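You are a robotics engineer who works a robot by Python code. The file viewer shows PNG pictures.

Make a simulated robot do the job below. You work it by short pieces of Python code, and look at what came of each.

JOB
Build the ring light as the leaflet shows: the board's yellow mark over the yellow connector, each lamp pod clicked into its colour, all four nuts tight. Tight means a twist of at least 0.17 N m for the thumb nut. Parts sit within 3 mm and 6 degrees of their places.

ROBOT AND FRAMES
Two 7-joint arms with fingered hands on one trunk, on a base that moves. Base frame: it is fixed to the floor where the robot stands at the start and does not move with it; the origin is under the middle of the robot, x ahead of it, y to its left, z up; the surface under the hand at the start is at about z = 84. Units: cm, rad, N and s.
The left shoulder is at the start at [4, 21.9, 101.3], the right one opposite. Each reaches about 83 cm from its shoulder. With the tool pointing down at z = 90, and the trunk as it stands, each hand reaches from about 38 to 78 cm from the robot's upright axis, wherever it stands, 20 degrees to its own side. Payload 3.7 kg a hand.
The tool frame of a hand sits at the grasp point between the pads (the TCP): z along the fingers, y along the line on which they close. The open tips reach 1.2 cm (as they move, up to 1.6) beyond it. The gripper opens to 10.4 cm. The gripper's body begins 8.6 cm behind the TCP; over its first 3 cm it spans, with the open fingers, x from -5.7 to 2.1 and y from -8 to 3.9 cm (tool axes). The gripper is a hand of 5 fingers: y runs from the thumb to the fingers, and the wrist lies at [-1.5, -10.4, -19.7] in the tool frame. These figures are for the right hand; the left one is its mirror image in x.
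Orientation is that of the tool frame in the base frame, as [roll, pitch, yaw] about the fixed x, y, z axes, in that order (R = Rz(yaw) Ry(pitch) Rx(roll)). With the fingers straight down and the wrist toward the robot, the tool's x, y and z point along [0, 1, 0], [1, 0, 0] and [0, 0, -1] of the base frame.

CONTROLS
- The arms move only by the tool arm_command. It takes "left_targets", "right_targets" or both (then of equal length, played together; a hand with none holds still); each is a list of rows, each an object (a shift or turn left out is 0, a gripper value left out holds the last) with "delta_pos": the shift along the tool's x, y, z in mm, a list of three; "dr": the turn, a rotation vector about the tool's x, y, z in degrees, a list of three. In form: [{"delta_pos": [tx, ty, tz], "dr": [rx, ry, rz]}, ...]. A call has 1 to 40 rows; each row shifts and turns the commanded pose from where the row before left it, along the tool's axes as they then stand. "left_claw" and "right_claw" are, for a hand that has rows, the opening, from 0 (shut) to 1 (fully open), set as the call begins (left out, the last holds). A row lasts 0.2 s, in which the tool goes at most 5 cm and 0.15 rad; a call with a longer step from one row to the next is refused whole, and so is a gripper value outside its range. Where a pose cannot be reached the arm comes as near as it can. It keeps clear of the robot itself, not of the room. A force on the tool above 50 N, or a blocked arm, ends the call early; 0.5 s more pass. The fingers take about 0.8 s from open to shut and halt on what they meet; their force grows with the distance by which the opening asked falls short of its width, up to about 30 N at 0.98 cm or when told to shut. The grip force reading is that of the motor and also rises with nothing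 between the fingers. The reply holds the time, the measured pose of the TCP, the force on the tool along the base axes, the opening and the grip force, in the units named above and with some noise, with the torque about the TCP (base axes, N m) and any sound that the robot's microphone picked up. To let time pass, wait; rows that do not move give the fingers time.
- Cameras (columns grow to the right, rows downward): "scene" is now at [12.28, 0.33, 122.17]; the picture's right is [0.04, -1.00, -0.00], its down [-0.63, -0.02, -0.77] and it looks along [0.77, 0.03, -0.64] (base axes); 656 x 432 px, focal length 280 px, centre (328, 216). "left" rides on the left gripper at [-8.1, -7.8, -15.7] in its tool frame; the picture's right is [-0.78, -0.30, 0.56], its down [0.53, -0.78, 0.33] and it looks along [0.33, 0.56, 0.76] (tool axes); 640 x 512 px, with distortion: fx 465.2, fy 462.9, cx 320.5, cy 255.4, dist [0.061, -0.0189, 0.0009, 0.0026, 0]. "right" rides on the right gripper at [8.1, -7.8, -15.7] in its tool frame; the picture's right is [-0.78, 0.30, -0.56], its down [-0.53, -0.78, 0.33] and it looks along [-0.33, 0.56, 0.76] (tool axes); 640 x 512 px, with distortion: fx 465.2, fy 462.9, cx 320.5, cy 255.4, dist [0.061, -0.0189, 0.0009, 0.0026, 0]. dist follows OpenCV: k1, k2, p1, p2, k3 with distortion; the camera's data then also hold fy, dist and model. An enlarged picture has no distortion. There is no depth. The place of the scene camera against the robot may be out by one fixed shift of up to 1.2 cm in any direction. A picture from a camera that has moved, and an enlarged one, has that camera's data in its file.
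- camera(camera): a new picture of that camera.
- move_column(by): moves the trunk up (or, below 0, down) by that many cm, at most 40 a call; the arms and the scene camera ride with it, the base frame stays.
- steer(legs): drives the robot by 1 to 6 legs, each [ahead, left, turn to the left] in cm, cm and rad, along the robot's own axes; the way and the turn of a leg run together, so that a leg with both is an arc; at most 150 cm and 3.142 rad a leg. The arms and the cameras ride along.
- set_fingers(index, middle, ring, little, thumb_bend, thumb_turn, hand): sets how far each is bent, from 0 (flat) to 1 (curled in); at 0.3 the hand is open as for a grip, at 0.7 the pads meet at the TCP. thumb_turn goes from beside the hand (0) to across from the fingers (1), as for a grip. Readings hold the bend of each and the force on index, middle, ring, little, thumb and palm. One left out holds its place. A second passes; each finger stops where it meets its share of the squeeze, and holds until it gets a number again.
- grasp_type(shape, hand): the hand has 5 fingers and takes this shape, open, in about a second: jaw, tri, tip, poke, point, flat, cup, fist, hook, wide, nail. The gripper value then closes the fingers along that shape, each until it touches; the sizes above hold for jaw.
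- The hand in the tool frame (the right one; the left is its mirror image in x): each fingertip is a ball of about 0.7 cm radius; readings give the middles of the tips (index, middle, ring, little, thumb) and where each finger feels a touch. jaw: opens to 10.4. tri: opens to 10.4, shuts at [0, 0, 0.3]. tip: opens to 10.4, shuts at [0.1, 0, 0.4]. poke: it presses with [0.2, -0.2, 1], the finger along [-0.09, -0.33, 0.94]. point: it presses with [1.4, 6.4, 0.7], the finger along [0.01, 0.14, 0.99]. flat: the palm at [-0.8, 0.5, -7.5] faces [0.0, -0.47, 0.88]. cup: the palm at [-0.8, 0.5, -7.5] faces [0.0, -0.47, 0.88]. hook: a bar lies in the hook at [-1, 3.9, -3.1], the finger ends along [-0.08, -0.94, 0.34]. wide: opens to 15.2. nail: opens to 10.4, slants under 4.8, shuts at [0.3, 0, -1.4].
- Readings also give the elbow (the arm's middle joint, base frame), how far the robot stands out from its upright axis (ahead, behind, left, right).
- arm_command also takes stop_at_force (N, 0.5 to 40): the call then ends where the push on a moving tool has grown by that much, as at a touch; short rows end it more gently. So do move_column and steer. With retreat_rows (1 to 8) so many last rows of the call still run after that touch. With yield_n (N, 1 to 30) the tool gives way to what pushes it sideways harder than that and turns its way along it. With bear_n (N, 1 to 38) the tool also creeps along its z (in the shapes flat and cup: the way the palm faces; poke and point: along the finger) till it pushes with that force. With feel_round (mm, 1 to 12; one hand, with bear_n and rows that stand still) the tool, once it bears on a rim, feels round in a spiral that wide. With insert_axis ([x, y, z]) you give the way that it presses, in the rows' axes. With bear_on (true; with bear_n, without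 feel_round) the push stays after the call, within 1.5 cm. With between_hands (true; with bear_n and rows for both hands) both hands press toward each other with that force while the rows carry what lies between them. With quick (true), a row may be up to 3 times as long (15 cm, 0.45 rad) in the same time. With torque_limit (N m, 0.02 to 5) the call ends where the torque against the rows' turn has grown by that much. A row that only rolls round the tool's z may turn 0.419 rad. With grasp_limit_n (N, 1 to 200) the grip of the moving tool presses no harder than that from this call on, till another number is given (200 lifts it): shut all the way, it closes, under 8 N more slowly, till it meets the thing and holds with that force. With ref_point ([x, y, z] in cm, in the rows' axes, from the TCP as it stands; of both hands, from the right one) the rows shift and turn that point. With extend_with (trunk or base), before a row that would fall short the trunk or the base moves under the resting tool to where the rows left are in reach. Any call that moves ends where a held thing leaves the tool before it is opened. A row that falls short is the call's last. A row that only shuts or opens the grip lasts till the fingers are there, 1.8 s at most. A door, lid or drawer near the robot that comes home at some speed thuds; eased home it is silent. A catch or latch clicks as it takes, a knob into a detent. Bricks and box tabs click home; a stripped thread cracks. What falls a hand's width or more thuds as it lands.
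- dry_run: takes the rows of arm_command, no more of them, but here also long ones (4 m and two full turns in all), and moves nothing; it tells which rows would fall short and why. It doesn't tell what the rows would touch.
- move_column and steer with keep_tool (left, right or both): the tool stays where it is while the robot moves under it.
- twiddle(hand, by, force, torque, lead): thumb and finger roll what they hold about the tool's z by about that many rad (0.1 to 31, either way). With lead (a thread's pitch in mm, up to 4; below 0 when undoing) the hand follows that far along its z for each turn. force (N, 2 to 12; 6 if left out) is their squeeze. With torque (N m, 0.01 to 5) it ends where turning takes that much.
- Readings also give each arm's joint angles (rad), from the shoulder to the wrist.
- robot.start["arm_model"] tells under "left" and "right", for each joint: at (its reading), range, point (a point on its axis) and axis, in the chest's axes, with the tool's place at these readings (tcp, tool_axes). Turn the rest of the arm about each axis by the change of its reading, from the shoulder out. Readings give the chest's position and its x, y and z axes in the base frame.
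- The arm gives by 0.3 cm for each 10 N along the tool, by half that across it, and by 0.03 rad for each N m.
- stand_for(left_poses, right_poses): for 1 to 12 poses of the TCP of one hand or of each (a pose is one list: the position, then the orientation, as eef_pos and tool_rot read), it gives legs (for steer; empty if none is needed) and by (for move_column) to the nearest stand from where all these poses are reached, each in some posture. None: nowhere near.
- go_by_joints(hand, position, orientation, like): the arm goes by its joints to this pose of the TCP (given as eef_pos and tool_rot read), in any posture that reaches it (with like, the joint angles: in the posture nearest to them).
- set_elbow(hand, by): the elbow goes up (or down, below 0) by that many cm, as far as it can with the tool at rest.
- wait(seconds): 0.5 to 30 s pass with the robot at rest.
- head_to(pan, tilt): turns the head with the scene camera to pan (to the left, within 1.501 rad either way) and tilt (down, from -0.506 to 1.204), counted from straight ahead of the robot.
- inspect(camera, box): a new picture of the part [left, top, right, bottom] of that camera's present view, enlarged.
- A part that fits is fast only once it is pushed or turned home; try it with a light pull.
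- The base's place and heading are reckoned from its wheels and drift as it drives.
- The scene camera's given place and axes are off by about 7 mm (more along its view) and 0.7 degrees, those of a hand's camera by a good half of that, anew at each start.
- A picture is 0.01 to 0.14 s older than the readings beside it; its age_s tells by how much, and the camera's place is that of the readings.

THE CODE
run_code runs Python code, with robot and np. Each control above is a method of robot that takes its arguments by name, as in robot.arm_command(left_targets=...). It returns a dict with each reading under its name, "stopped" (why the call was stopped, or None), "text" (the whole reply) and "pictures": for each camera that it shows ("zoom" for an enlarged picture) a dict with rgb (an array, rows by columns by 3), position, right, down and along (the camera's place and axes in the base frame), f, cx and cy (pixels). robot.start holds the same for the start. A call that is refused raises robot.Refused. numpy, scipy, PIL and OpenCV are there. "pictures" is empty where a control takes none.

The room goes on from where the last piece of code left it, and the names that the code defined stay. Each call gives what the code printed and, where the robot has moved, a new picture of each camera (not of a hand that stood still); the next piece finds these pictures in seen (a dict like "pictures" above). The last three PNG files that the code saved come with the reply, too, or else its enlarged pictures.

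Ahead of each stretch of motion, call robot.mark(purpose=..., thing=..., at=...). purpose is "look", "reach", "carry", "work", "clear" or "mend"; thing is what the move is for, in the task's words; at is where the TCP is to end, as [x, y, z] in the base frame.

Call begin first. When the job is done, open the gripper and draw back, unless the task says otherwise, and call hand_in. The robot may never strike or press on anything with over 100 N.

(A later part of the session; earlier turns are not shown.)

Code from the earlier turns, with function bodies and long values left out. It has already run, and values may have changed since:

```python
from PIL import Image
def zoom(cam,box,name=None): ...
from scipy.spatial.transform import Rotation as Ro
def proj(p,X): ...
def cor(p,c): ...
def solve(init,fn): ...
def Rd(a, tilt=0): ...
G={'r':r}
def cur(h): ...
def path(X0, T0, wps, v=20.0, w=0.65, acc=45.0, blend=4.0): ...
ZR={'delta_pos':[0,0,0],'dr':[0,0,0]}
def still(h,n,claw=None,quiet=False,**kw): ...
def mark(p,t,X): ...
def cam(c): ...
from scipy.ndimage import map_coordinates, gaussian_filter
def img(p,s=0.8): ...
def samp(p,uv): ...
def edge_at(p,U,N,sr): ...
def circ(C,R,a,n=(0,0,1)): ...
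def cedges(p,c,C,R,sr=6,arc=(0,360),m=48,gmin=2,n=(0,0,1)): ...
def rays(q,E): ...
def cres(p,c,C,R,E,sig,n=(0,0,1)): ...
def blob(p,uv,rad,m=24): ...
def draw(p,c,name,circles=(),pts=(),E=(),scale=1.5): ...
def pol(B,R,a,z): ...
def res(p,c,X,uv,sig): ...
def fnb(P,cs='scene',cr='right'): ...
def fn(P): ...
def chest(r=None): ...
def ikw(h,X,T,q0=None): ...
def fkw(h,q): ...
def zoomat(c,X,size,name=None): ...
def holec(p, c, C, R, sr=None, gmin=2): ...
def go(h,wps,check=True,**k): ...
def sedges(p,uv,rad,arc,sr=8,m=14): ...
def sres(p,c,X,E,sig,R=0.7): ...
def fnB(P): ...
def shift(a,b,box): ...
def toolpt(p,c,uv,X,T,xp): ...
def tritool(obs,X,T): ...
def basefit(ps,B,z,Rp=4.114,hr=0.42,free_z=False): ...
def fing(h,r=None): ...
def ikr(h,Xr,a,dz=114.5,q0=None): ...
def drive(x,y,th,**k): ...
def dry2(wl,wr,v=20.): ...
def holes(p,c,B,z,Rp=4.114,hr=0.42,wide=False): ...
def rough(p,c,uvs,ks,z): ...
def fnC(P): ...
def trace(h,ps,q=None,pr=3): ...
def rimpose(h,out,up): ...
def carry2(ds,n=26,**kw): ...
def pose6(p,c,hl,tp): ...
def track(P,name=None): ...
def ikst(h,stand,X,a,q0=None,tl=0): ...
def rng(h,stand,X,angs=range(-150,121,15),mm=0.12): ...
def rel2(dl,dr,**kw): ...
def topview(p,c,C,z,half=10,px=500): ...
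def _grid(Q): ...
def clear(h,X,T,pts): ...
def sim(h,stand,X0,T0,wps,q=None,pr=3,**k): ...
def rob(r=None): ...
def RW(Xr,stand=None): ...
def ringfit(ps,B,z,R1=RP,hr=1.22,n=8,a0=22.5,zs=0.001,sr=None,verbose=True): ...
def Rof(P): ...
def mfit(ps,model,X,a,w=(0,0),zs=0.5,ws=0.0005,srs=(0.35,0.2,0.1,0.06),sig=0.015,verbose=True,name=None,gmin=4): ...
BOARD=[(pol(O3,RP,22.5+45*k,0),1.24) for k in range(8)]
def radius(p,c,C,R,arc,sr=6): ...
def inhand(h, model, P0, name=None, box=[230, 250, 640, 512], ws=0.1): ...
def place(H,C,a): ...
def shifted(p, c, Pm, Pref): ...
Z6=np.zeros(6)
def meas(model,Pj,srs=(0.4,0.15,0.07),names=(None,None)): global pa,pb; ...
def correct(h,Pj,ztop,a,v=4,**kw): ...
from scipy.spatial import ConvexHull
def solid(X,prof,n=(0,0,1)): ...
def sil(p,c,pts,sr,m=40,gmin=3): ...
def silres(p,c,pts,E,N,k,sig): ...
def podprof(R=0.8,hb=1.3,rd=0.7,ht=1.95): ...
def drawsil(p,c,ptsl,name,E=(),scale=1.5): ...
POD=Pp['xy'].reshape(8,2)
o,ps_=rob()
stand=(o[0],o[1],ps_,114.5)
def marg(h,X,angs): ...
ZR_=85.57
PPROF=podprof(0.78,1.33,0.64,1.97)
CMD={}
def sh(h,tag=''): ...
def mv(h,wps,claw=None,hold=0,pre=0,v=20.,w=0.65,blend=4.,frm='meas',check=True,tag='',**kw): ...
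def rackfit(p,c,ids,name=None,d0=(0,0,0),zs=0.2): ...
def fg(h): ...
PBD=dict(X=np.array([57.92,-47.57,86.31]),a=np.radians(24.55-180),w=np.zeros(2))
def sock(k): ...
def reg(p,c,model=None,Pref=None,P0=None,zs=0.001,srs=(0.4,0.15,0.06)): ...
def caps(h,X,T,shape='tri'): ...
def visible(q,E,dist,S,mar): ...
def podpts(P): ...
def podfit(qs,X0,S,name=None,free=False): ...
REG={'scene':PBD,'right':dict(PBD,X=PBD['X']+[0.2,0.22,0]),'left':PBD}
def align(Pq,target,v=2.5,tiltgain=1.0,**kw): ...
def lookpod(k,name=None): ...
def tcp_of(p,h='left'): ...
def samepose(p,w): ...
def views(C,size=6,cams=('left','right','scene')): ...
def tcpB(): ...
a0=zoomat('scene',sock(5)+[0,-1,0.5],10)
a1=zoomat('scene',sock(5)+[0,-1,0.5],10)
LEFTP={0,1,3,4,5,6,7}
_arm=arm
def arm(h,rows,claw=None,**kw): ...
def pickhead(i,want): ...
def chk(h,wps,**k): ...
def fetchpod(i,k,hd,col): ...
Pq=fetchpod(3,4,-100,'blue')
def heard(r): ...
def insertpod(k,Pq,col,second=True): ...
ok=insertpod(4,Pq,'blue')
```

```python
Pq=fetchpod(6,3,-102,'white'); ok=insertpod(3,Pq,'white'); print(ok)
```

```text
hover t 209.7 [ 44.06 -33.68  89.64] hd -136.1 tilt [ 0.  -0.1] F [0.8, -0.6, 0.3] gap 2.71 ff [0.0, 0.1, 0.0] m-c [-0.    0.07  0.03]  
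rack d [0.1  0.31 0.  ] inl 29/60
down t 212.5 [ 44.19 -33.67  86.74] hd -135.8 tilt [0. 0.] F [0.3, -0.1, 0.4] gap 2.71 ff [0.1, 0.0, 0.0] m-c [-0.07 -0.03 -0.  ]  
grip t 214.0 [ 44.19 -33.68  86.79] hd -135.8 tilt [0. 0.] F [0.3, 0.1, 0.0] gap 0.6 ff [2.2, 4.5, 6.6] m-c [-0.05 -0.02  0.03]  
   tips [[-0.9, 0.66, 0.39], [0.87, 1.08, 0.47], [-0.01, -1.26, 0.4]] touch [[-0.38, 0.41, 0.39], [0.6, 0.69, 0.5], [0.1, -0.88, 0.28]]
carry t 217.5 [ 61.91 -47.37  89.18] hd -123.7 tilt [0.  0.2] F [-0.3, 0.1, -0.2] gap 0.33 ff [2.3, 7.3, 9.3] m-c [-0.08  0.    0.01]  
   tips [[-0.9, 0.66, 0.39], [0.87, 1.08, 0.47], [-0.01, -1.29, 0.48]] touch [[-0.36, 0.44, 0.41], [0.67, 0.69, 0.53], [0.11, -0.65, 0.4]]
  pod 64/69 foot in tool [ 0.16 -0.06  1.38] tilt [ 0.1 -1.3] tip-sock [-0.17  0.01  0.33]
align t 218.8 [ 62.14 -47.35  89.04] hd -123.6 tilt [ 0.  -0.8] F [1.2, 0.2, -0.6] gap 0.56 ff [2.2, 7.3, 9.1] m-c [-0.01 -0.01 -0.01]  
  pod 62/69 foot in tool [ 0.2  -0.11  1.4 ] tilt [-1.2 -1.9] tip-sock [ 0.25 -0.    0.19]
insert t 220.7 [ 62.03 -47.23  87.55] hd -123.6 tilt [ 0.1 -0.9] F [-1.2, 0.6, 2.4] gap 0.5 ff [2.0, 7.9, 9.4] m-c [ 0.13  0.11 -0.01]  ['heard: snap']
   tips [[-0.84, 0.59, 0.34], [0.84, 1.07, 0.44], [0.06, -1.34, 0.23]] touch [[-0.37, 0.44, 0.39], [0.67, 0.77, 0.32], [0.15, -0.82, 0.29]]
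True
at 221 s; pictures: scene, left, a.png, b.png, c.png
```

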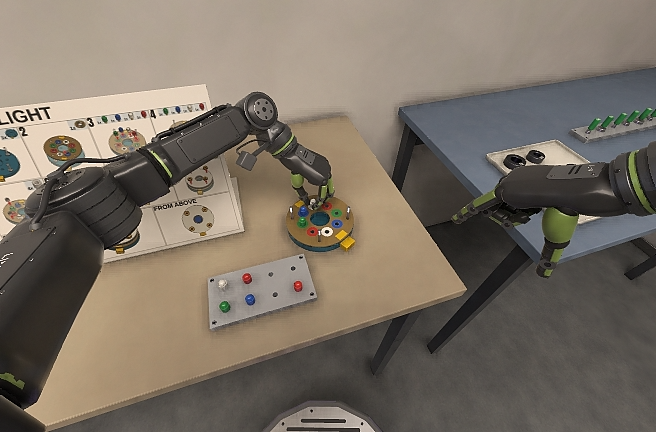

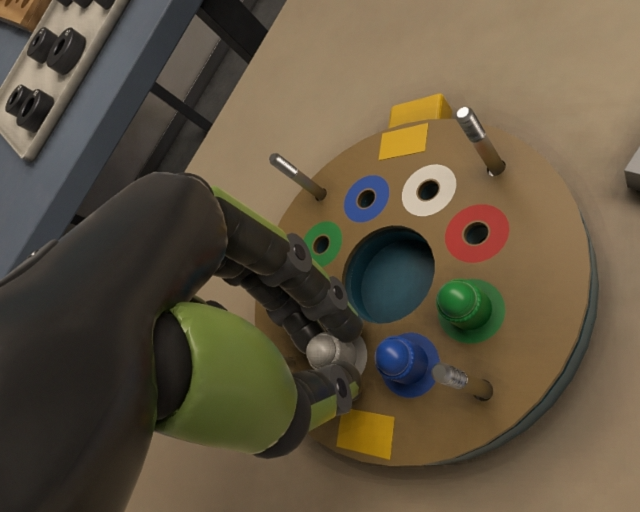

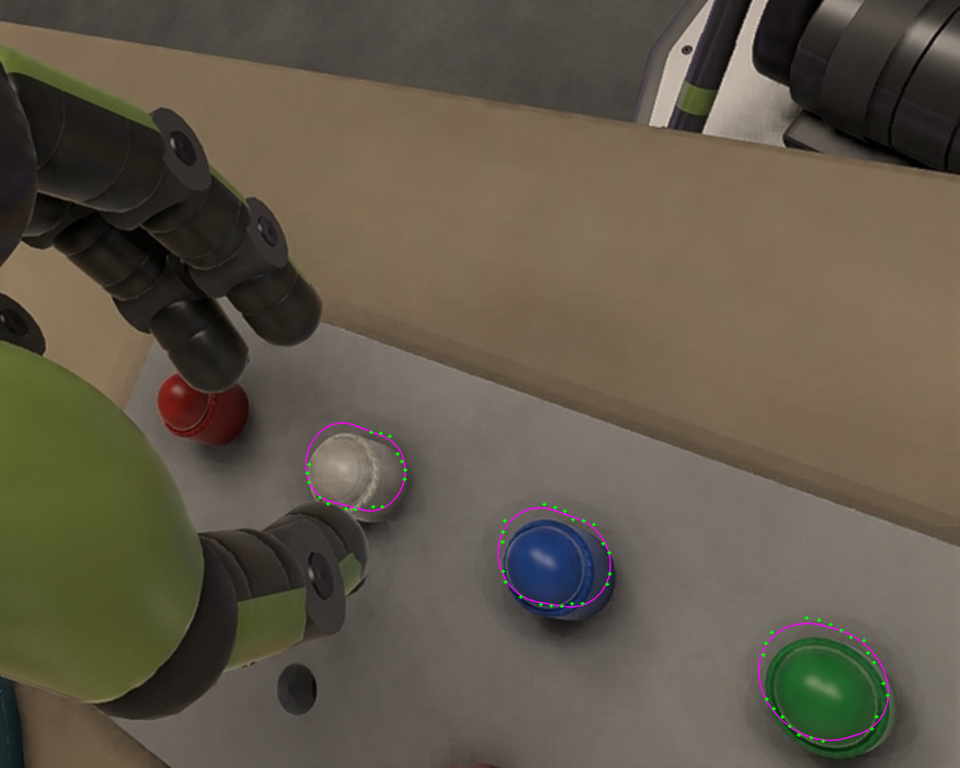

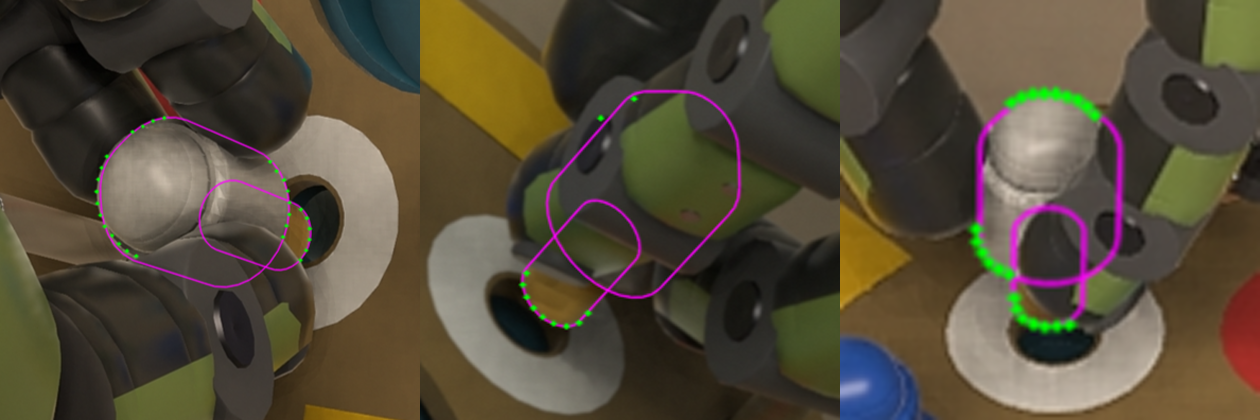

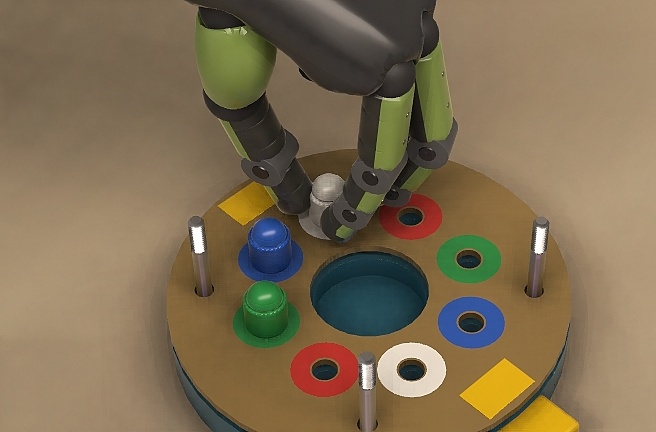

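```python
def outline(q,pts,m=32):
    U=proj(q,pts); Hh=U[ConvexHull(U).vertices]; Hh=np.r_[Hh,Hh[:1]]
    d=np.r_[0,np.cumsum(np.linalg.norm(np.diff(Hh,axis=0),axis=1))]; s=np.linspace(0,d[-1],m,endpoint=False)+0.01
    i=np.searchsorted(d,s)-1; t=(Hh[i+1]-Hh[i])/(d[i+1]-d[i])[:,None]; return Hh[i]+t*(s-d[i])[:,None],np.stack([t[:,1],-t[:,0]],1)
def coarse(p,c,ptsl,R=1.0,step=0.08,cap=14):
    q=cor(p,c); k=q['f']/np.linalg.norm(ptsl[0].mean(0)-q['position']); I=gaussian_filter(p['rgb'].astype(np.float32),(max(1,0.04*k),)*2+(0,))
    gy,gx=np.gradient(I,axis=(0,1)); H_,W_=I.shape[:2]
    O=[outline(q,x) for x in ptsl]; V=np.concatenate([o[0] for o in O]); N=np.concatenate([o[1] for o in O])
    J=np.concatenate([np.repeat(np.stack([(proj(q,x.mean(0)+e)-proj(q,x.mean(0)))[0] for e in np.eye(3)[:2]*0.1],1)[None]*10,len(o[0]),0) for x,o in zip(ptsl,O)])
    g=np.arange(-R,R+1e-6,step); Dd=np.stack(np.meshgrid(g,g),-1).reshape(-1,2); U=V[None]+np.einsum('nij,dj->dni',J,Dd)
    u=np.clip(U[...,0].astype(int),0,W_-1); v=np.clip(U[...,1].astype(int),0,H_-1)
    s=np.minimum(np.linalg.norm(gx[v,u]*N[None,:,:1]+gy[v,u]*N[None,:,1:],axis=2),cap).mean(1)
    return np.r_[Dd[s.argmax()],0]
_rackfit=rackfit
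def rackfit(p,c,ids,name=None,d0=(0,0,0),zs=0.2):
    d0=np.array(d0)+[0,0,-0.15]; d0=d0+coarse(p,c,[solid(np.r_[POD[i],ZR_]+d0,PPROF) for i in ids],R=0.9); d=d0.copy()
    for sr in (0.18,0.08):
        ob=[(i,*sil(p,c,solid(np.r_[POD[i],ZR_]+d,PPROF),sr,m=32)) for i in ids]; ob=[o for o in ob if len(o[1])>3]
        P,sd,s=solve(dict(d=d),lambda P:[silres(p,c,solid(np.r_[POD[i],ZR_]+P['d'],PPROF),E,N,k,max(0.02,sr/4)) for i,E,N,k in ob]+[[(P['d'][2]-d0[2])/0.12]]); d=P['d']
    print('rack d',np.round(d,2),'inl %d/%d'%((np.abs(s.fun)<1.3).sum(),len(s.fun)))
    if name: drawsil(p,c,[solid(np.r_[POD[i],ZR_]+d,PPROF) for i in ids],name,np.concatenate([o[1] for o in ob]),scale=1)
    return d
Pq=fetchpod(7,2,-42,'red'); ok=insertpod(2,Pq,'red'); print(ok)
```

```text
hover t 224.7 [ 43.74 -38.17  89.53] hd -67.6 tilt [ 0.  -0.3] F [0.1, 0.3, -0.1] gap 2.96 ff [0.0, 0.1, 0.0] m-c [ 0.01  0.   -0.05]  
rack d [ 0.14  0.3  -0.21] inl 28/31
down t 226.3 [ 43.99 -38.06  86.61] hd -67.8 tilt [0.1 0.1] F [0.4, -0.9, 0.2] gap 2.96 ff [0.0, 0.0, 0.0] m-c [ 0.12  0.02 -0.02]  
grip t 227.8 [ 44.01 -38.09  86.61] hd -67.8 tilt [0.1 0.1] F [1.0, -1.3, 1.3] gap 0.98 ff [2.1, 4.5, 4.8] m-c [ 0.14 -0.01 -0.02]  
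   tips [[-0.87, 0.89, 0.4], [0.78, 0.96, 0.31], [-0.02, -1.38, 0.28]] touch [[-0.5, 0.56, 0.35], [0.48, 0.64, 0.54], [-0.01, -0.86, 0.22]]
carry t 231.6 [ 60.81 -50.56  89.01] hd -64.3 tilt [-0.1  0.2] F [-0.9, -0.4, 0.2] gap 0.92 ff [2.6, 3.9, 5.2] m-c [-0.05 -0.16 -0.11]  
   tips [[-0.82, 0.97, 0.39], [0.78, 0.96, 0.31], [-0.02, -1.38, 0.28]] touch [[-0.54, 0.45, 0.4], [0.69, 0.59, 0.39], [0.08, -0.79, 0.18]]
  pod 108/111 foot in tool [-0.03 -0.09  1.31] tilt [3.4 3.3] tip-sock [-0.25 -0.1   0.46]
align t 232.9 [ 61.08 -50.23  88.91] hd -63.7 tilt [2.6 2.7] F [0.9, -0.1, -0.2] gap 0.92 ff [2.6, 3.8, 5.1] m-c [0.06 0.13 0.02]  
  pod 106/109 foot in tool [-0.03 -0.12  1.27] tilt [0.4 0.4] tip-sock [0.04 0.13 0.24]
insert t 234.9 [ 61.03 -50.56  87.51] hd -63.7 tilt [2.3 2.7] F [-0.3, 0.9, 0.7] gap 1.06 ff [2.3, 3.1, 6.2] m-c [ 0.03 -0.05  0.12]  ['heard: snap']
   tips [[-0.92, 0.92, 0.45], [0.89, 1.08, 0.33], [0.0, -1.39, 0.21]] touch [[-0.46, 0.43, 0.35], [0.6, 0.58, 0.34], [0.08, -0.92, 0.27]]
True
at 235 s; pictures: scene, left, a.png, b.png, c.png
```

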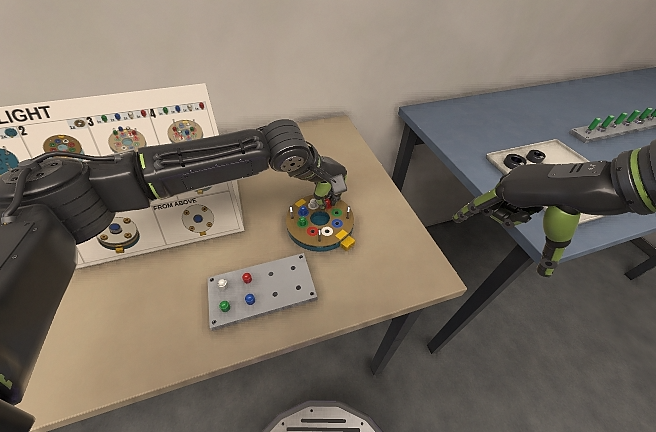

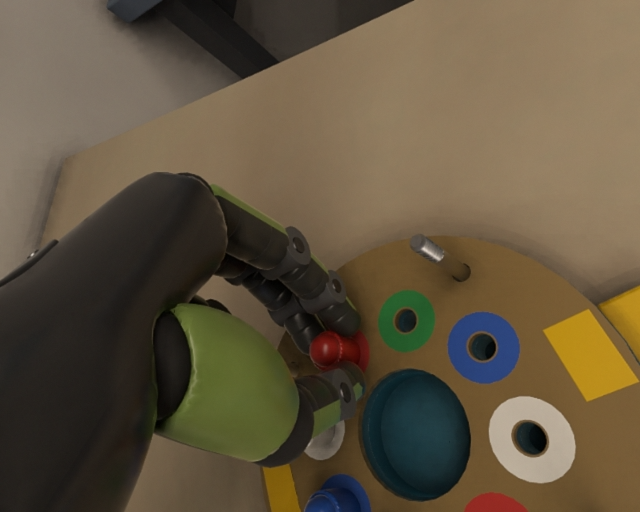

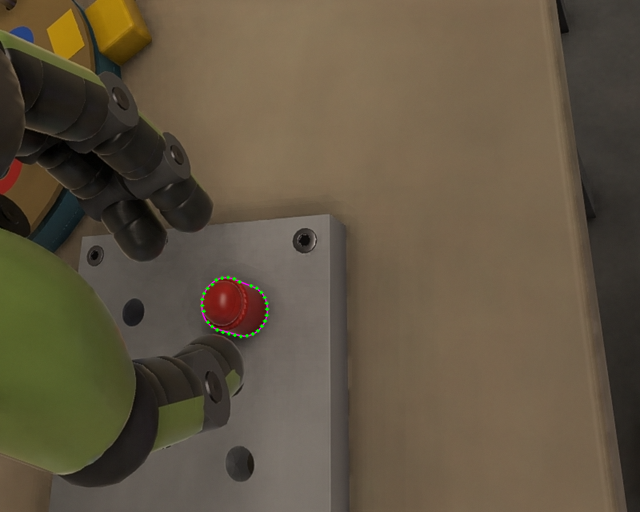

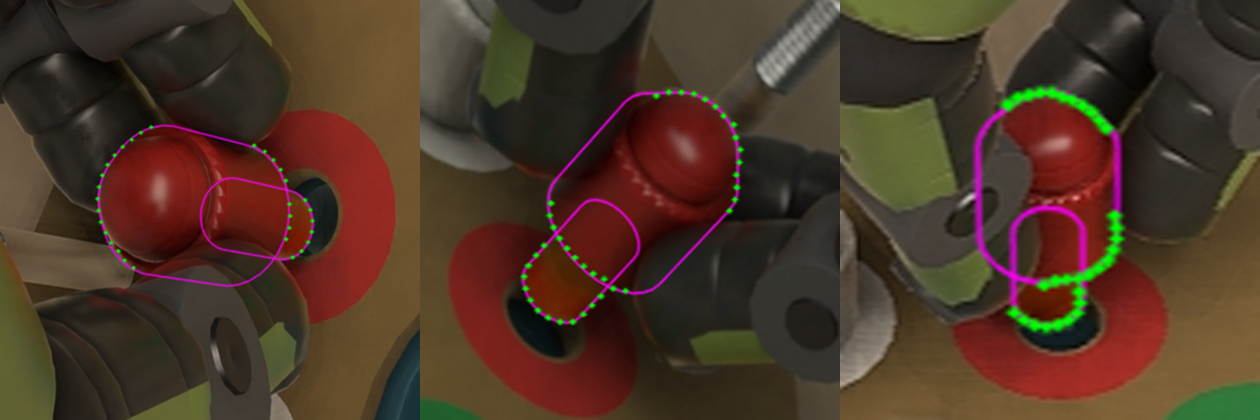

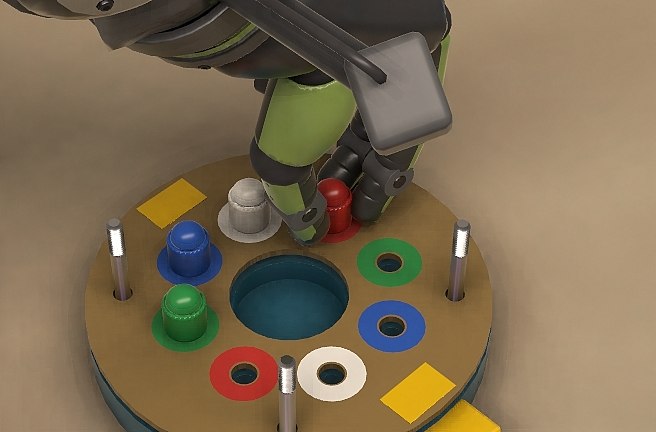

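```python
import inspect as _i
print(LEFTP, PBD, POD)
p=cam('scene')
from PIL import Image
Image.fromarray(p['rgb']).resize((1312,864)).save('s.png')
p=cam('right'); Image.fromarray(p['rgb']).save('r.png')
```

```text
{0, 1, 4, 5} {'X': array([ 57.92, -47.57,  86.31]), 'a': np.float64(-2.7131143222251852), 'w': array([0., 0.])} [[ 48.927 -25.324]
 [ 48.67  -29.701]
 [ 48.389 -34.07 ]
 [ 48.157 -38.451]
 [ 44.532 -25.084]
 [ 44.285 -29.463]
 [ 44.04  -33.826]
 [ 43.762 -38.216]]
at 238 s; pictures: s.png, r.png
```

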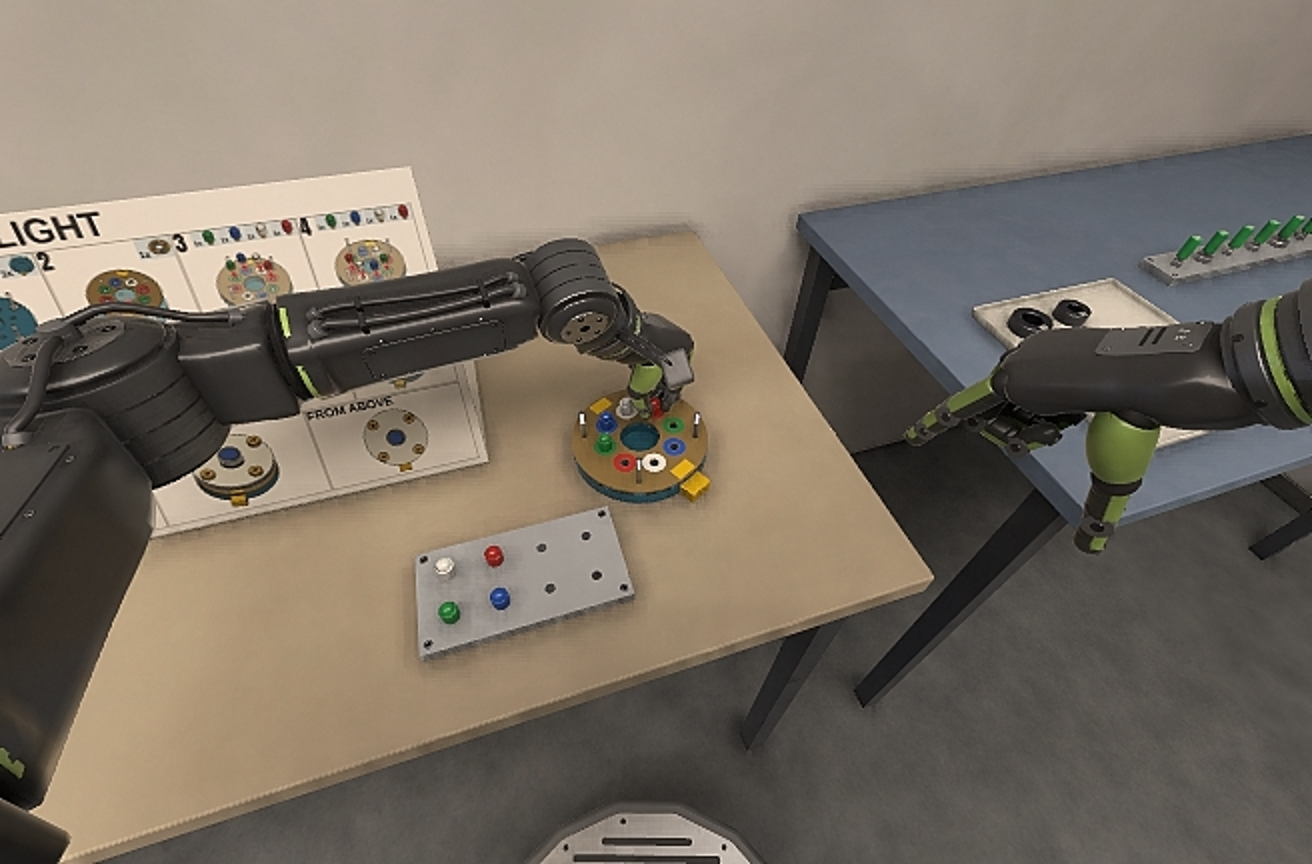

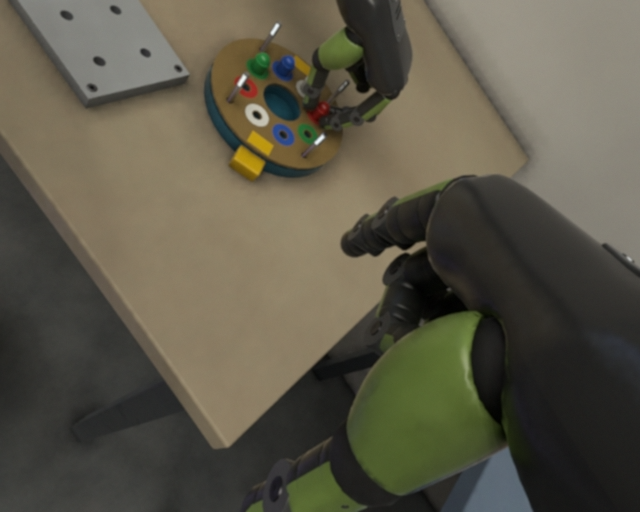

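```python
Pq=fetchpod(4,1,-55,'green')
if np.linalg.norm((Pq['tip']-sock(1))[:2])<0.9: ok=insertpod(1,Pq,'green'); print(ok)
```

```text
hover t 242.1 [ 44.69 -25.13  89.33] hd -134.8 tilt [ 0.2 -0.3] F [0.2, -0.5, -0.1] gap 3.04 ff [0.1, 0.1, 0.0] m-c [ 0.1  -0.07 -0.19]  
rack d [ 0.37  0.22 -0.13] inl 25/31
down t 243.8 [ 44.86 -24.77  86.64] hd -134.7 tilt [0.2 0.1] F [-1.2, 0.4, 4.1] gap 3.05 ff [4.5, 0.0, 0.0] m-c [-0.04  0.02  0.04]  
grip t 245.1 [ 44.83 -24.87  86.52] hd -134.7 tilt [0.3 0.3] F [0.4, -0.9, 1.8] gap 1.16 ff [1.2, 1.2, 2.9] m-c [-0.07 -0.08 -0.08]  
   tips [[-0.92, 1.11, 0.43], [0.94, 1.19, 0.41], [-0.14, -1.42, 0.32]] touch [[-0.51, 1.06, 0.83], [0.59, 0.72, 0.4], [-0.14, -1.15, 0.57]]
carry t 249.2 [ 58.05 -51.59  89.19] hd -77.1 tilt [0.1 0.3] F [-0.6, 0.1, 0.4] gap 0.99 ff [2.1, 4.4, 6.0] m-c [0.01 0.02 0.02]  
   tips [[-0.99, 0.9, 0.38], [0.95, 1.13, 0.28], [-0.01, -1.36, 0.31]] touch [[-0.38, 0.56, 0.28], [0.71, 0.69, 0.27], [0.06, -0.65, 0.3]]
  pod 101/110 foot in tool [ 0.08 -0.04  1.16] tilt [ 0.5 -0.6] tip-sock [-0.08  0.13  0.57]
align t 250.2 [ 58.14 -51.68  88.74] hd -76.9 tilt [ 0.5 -0.5] F [0.3, -0.3, 0.2] gap 0.99 ff [2.0, 4.4, 5.9] m-c [ 0.02  0.03 -0.05]  
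  pod 103/111 foot in tool [ 0.08 -0.04  1.2 ] tilt [0.9 0.9] tip-sock [-0.03 -0.07  0.15]
insert t 251.7 [ 58.11 -51.64  87.4 ] hd -76.9 tilt [ 0.5 -0.5] F [0.1, -0.1, 1.9] gap 0.98 ff [2.6, 4.8, 6.3] m-c [-0.03 -0.    0.04]  
   tips [[-0.99, 0.9, 0.38], [0.95, 1.13, 0.28], [-0.01, -1.36, 0.31]] touch [[-0.4, 0.62, 0.29], [0.56, 0.65, 0.3], [0.2, -0.69, 0.34]]
False
at 252 s; pictures: scene, left, a.png, b.png, c.png
```

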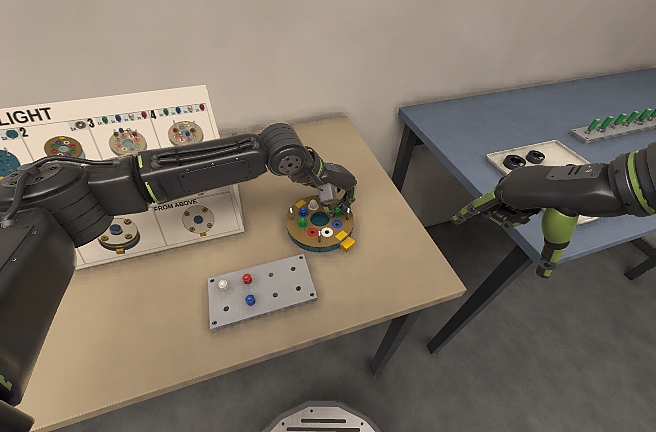

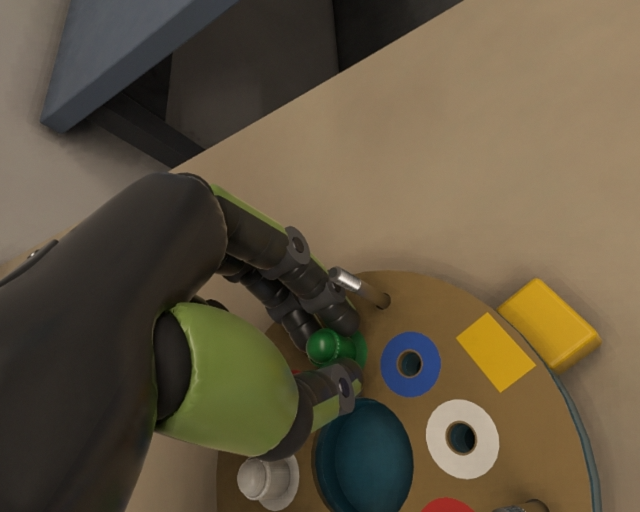

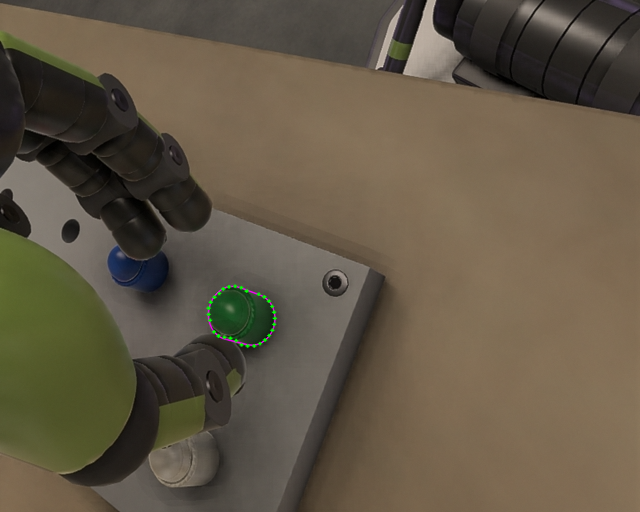

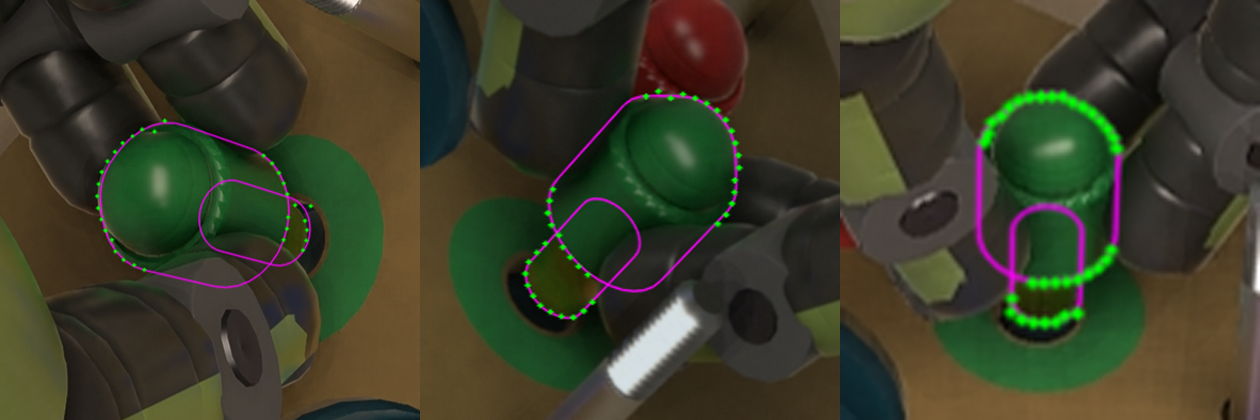

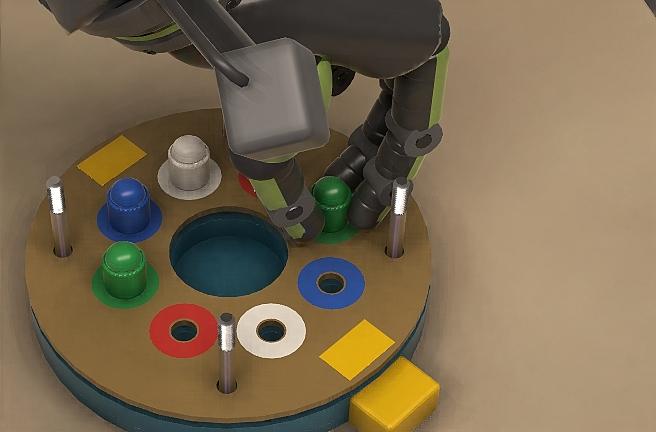

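```python
print(G['r']['text'][:600]); Pq=lookpod(1,'b.png'); print(Pq['X'],sock(1))
```

```text
time: 251.7
left_eef_pos: [58.11, -51.64, 87.4]
left_tool_rot: [3.132, -0.006, 0.229]
left_wrist_force: [0.1, -0.1, 1.9]
left_ft_torque: [-0.02, 0.02, 0.03]
left_finger_gap: 0.98
left_grip_force: 8.2
left_shape: tri
left_bend: [0.69, 0.67, 1.0, 1.0, 0.66, 1.0]
left_finger forces: [2.6, 4.8, 0.0, 0.0, 6.3, 0.0]
left_fingertips: [[-0.99, 0.9, 0.38], [0.95, 1.13, 0.28], [2.47, -0.42, -6.45], [3.69, -0.59, -7.07], [-0.01, -1.36, 0.31]]
left_touch: [[-0.4, 0.62, 0.29], [0.56, 0.65, 0.3], -, -, [0.2, -0.69, 0.34]]
left_joint angles: [1.384, 0.41, -1.534, 1.532, 1.269, -0.881, 0.208]
left_elbow: [52.
  pod 82/91 foot in tool [ 0.05 -0.07  1.18] tilt [ 3.1 -1.6] tip-sock [-0.15  0.06 -1.13]
[ 57.978 -51.642  86.371] [ 58.067 -51.663  86.31 ]
at 254 s; pictures: b.png
```

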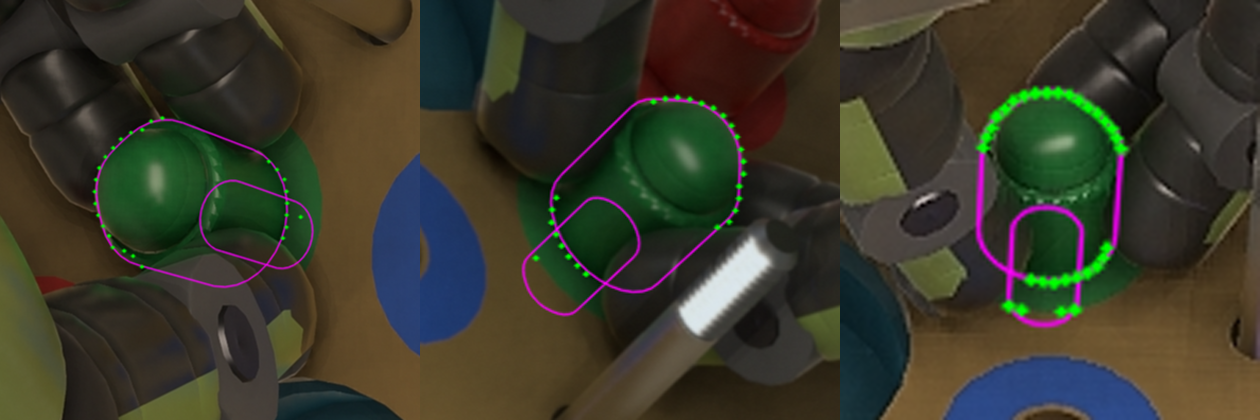

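```python
X,T=CMD['left']; mark('work','green lamp pod',X-[0,0,0.3])
r=mv('left',[(X-[0,0,0.35],T,1.0)],frm='cmd',check=False,stop_at_force=6,tag='press'); fg('left'); print(heard(r), r['stopped'])
```

```text
press t 254.6 [ 57.99 -51.64  87.34] hd -76.9 tilt [ 0.5 -0.6] F [-1.3, 1.6, 6.9] gap 0.99 ff [2.9, 5.1, 13.1] m-c [-0.15 -0.    0.33]  
   tips [[-0.99, 0.9, 0.38], [0.95, 1.13, 0.28], [-0.02, -1.35, 0.2]] touch [[-0.31, 0.55, 0.4], [0.63, 0.68, 0.24], [-0.11, -1.07, 0.74]]
[] None
at 255 s; pictures: scene
```

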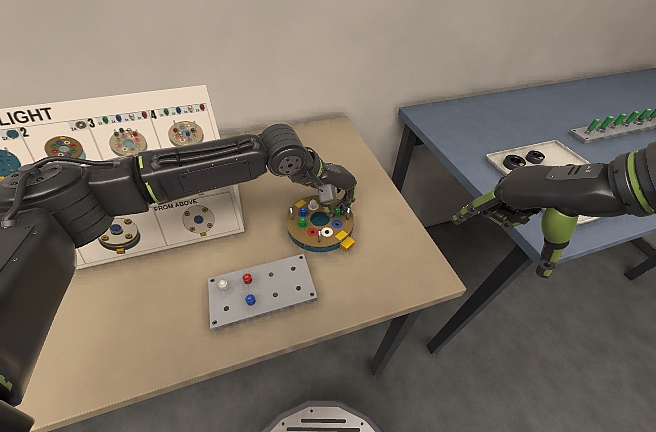

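```python
print(G['r']['text'][600:1500]); Pq=lookpod(1,'b.png'); print(Pq['X'],sock(1)); zoomat('right',sock(1)+[0,0,0.5],5,'c.png')
```

```text
2.98, -11.69, 108.71]
right_eef_pos: [31.6, -63.36, 103.69]
right_tool_rot: [3.131, -0.015, 1.976]
right_wrist_force: [0.0, -0.1, 0.2]
right_ft_torque: [0.02, 0.01, 0.06]
right_finger_gap: 9.18
right_grip_force: 0.1
right_shape: tip
right_bend: [0.31, 0.93, 0.95, 0.96, 0.34, 0.97]
right_finger forces: [0.0, 0.0, 0.0, 0.0, 0.0, 0.0]
right_fingertips: [[-0.08, 5.74, 0.22], [-0.77, -0.37, -4.7], [-2.45, -0.78, -5.57], [-3.62, -0.95, -6.21], [0.01, -5.92, 0.2]]
right_joint angles: [1.587, 1.492, -1.185, 2.395, 1.778, -1.189, 0.168]
right_elbow: [-2.19, -82.39, 115.0]
left joints allow a turn about the tool's z of: [1.396, -2.618]
trunk travel left (down, up): [-37.9, 9.2]
robot x, y, heading: [10.03, -29.81, -0.381]
stands out: [59.2, 35.7, 39.0, 60.3]
chest position: [9.8, -29.88, 114.27]
chest axes: [[0.9283, -0.3718, -0.0006], [0.3718, 0.9283, 0.0012], [0.0001, -0.0013, 1.0]]
head pan, ti
  pod 83/91 foot in tool [ 0.03 -0.09  1.13] tilt [ 3.3 -1.6] tip-sock [-0.18  0.07 -1.11]
[ 57.96  -51.628  86.387] [ 58.067 -51.663  86.31 ]
at 259 s; pictures: b.png, c.png
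```

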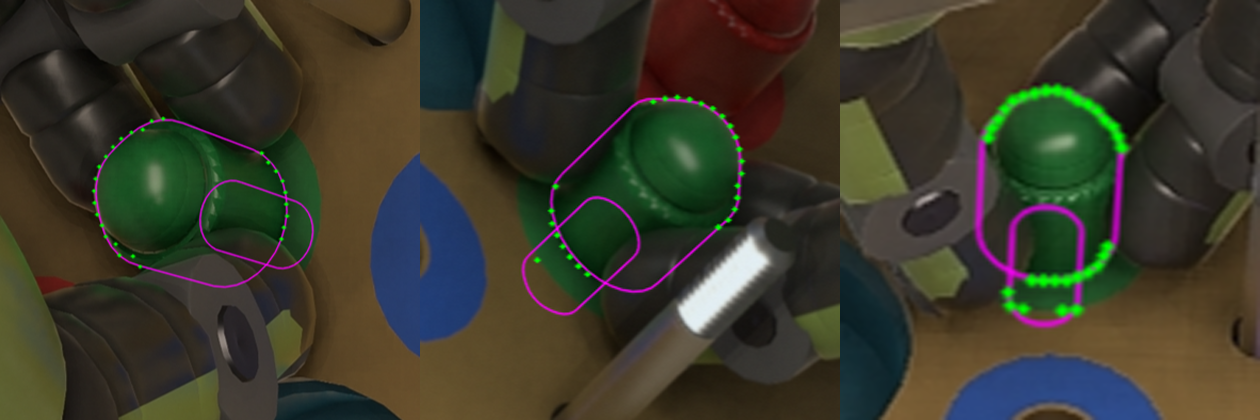

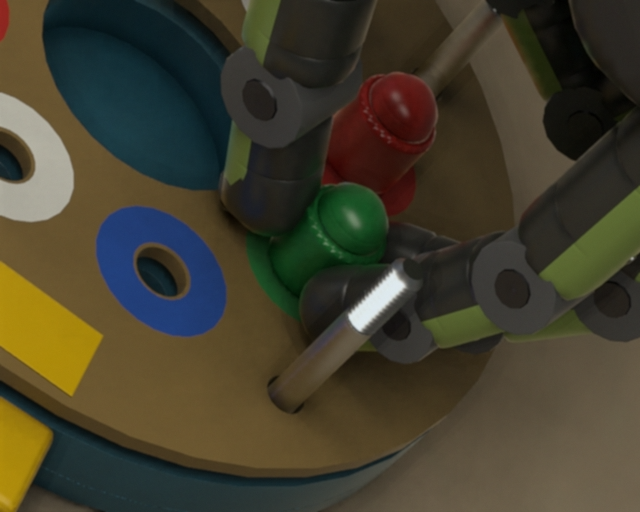

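```python
X,T=CMD['left']; Xm,Tm=cur('left'); X1=np.r_[X[:2],Xm[2]+0.55]
mark('mend','green lamp pod',X1)
mv('left',[(X1,T,2)],claw=0.2,pre=2,frm='cmd',check=False,tag='up'); fg('left')
r=arm('left',[ZR]*2,claw=0.0,grasp_limit_n=8); sh('left','grip'); fg('left')
X,T=CMD['left']; mark('work','green lamp pod',X-[0,0,0.3])
r=mv('left',[(X-[0,0,0.45],T,1.0)],frm='cmd',check=False,stop_at_force=6,tag='press'); fg('left'); print(heard(r), r['stopped'])
```

```text
up t 261.4 [ 58.13 -51.55  87.81] hd -76.9 tilt [ 0.3 -0.5] F [0.4, 0.1, -0.4] gap 2.33 ff [0.0, 0.0, 0.1] m-c [-0.    0.06 -0.06]  
   tips [[-0.89, 1.7, 0.36], [0.93, 1.73, 0.44], [0.0, -1.85, 0.19]] touch None
grip t 263.9 [ 58.12 -51.55  87.83] hd -76.9 tilt [ 0.5 -0.5] F [1.4, -2.3, 0.6] gap 1.14 ff [2.1, 4.6, 3.9] m-c [-0.01  0.06 -0.04]  
   tips [[-0.92, 1.0, 0.28], [0.94, 1.09, 0.44], [0.04, -1.36, 0.21]] touch [[-0.49, 0.56, 0.28], [0.55, 0.7, 0.43], [0.13, -0.64, 0.34]]
press t 265.2 [ 58.13 -51.56  87.81] hd -77.1 tilt [ 0.6 -0.6] F [0.6, -0.9, 2.4] gap 0.96 ff [3.5, 5.9, 7.0] m-c [0. 0. 0.] stopped in row 3 (left hand): the force on the tool changed by as much 
   tips [[-0.9, 0.99, 0.39], [0.83, 1.11, 0.33], [0.04, -1.36, 0.21]] touch [[-0.48, 0.64, 0.32], [0.55, 0.69, 0.42], [0.13, -0.72, 0.28]]
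[] stopped in row 3 (left hand): the force on the tool changed by as much as was asked; the commanded pose now lies on the row's line, as far along as the tool got
at 265 s; pictures: scene, left
```

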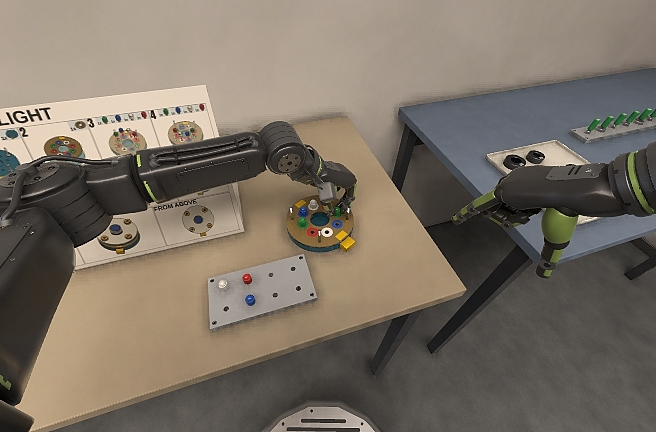

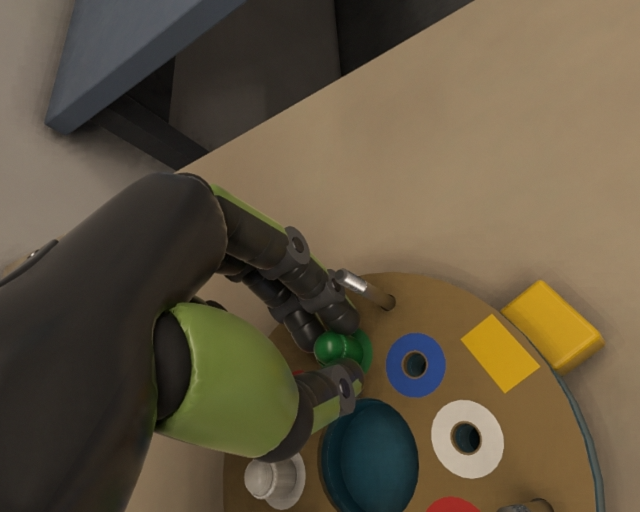

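```python
X,T=CMD['left']; mark('work','green lamp pod',X+[0,0,0.25])
r=mv('left',[(X+[0,0,0.3],T,1.0)],frm='cmd',check=False,hold=2,tag='pull'); fg('left'); print(heard(r), r['stopped'])
G['foot']=np.array([0.05,-0.05,1.6]); Pq=lookpod(1,'b.png'); print(Pq['X'],sock(1))
```

```text
pull t 266.2 [ 58.14 -51.68  87.97] hd -77.0 tilt [ 0.4 -0.6] F [0.4, -0.5, -0.5] gap 1.05 ff [1.3, 3.6, 4.3] m-c [ 0.01 -0.08 -0.1 ]  ['heard: pop']
   tips [[-0.9, 0.99, 0.39], [0.85, 1.16, 0.39], [0.04, -1.36, 0.21]] touch [[-0.58, 0.64, 0.42], [0.58, 0.61, 0.45], [0.13, -0.77, 0.33]]
['heard: pop'] None
  pod 80/91 foot in tool [-0.01 -0.07  1.58] tilt [1.1 1.2] tip-sock [-0.11  0.03 -0.96]
[ 57.975 -51.612  86.536] [ 58.067 -51.663  86.31 ]
at 266 s; pictures: scene, b.png
```

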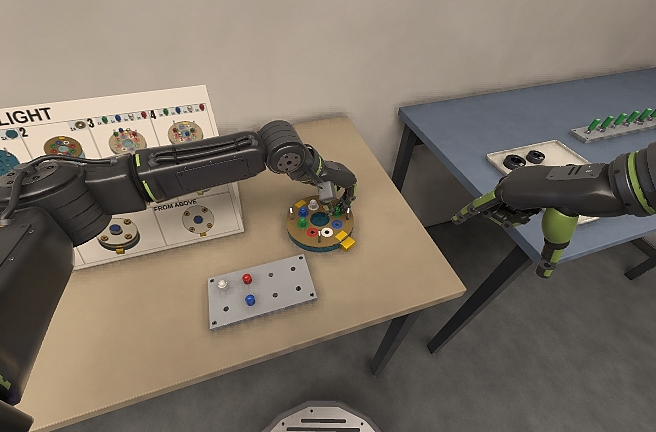

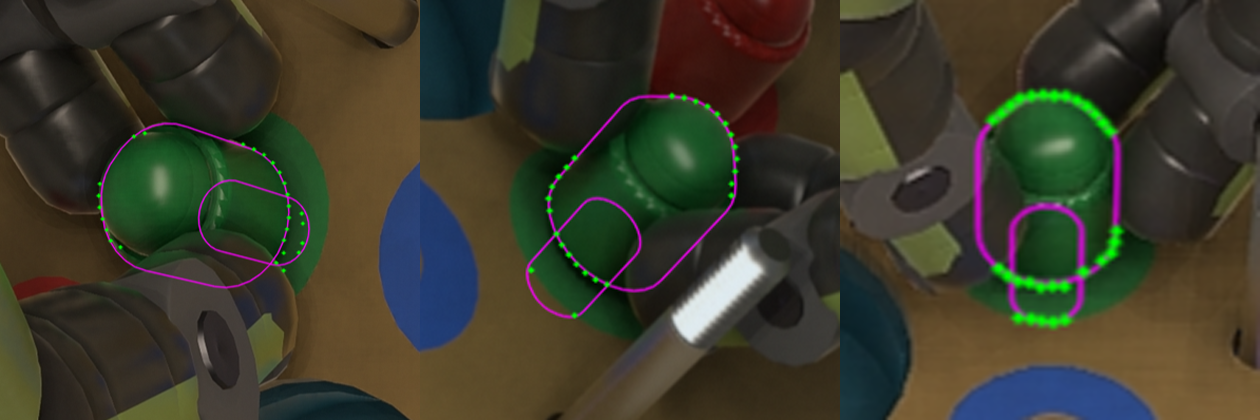

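```python
X,T=CMD['left']; mark('mend','green lamp pod',X-[0,0,0.3])
mv('left',[(X+[0,0,1.05],T,4)],frm='cmd',check=False,tag='lift'); Pq=lookpod(1,'b.png')
X,T=cur('left'); d=sock(1)-Pq['tip']; print(d)
r=mv('left',[(X+d*[1,1,0]+[0,0,min(0,d[2]+0.1)],T,1.2,0.05),(X+d-[0,0,1.45],T,1.6)],check=False,stop_at_force=6,tag='insert'); fg('left')
print(heard(r)); r2=robot.camera(camera='scene'); print([l for l in r2['text'].split('\n') if 'heard' in l])
```

```text
lift t 267.2 [ 58.   -51.64  89.15] hd -76.9 tilt [ 0.4 -0.6] F [-0.4, -0.3, 0.3] gap 0.98 ff [1.4, 3.9, 5.1] m-c [-0.09 -0.03  0.02]  
  pod 95/107 foot in tool [-0.01 -0.07  1.69] tilt [ 4.  -0.4] tip-sock [-0.22 -0.01 -0.02]
[0.22  0.013 0.022]
insert t 271.0 [ 58.26 -51.73  87.77] hd -77.0 tilt [ 0.4 -0.7] F [-1.8, -0.4, 3.0] gap 1.04 ff [2.8, 5.2, 7.9] m-c [-0.05 -0.13  0.07]  ['heard: snap']
   tips [[-0.9, 0.99, 0.39], [0.88, 1.04, 0.31], [-0.13, -1.32, 0.18]] touch [[-0.55, 0.62, 0.41], [0.61, 0.66, 0.38], [0.03, -0.8, 0.24]]
['heard: snap']
[]
at 271 s; pictures: scene, b.png
```

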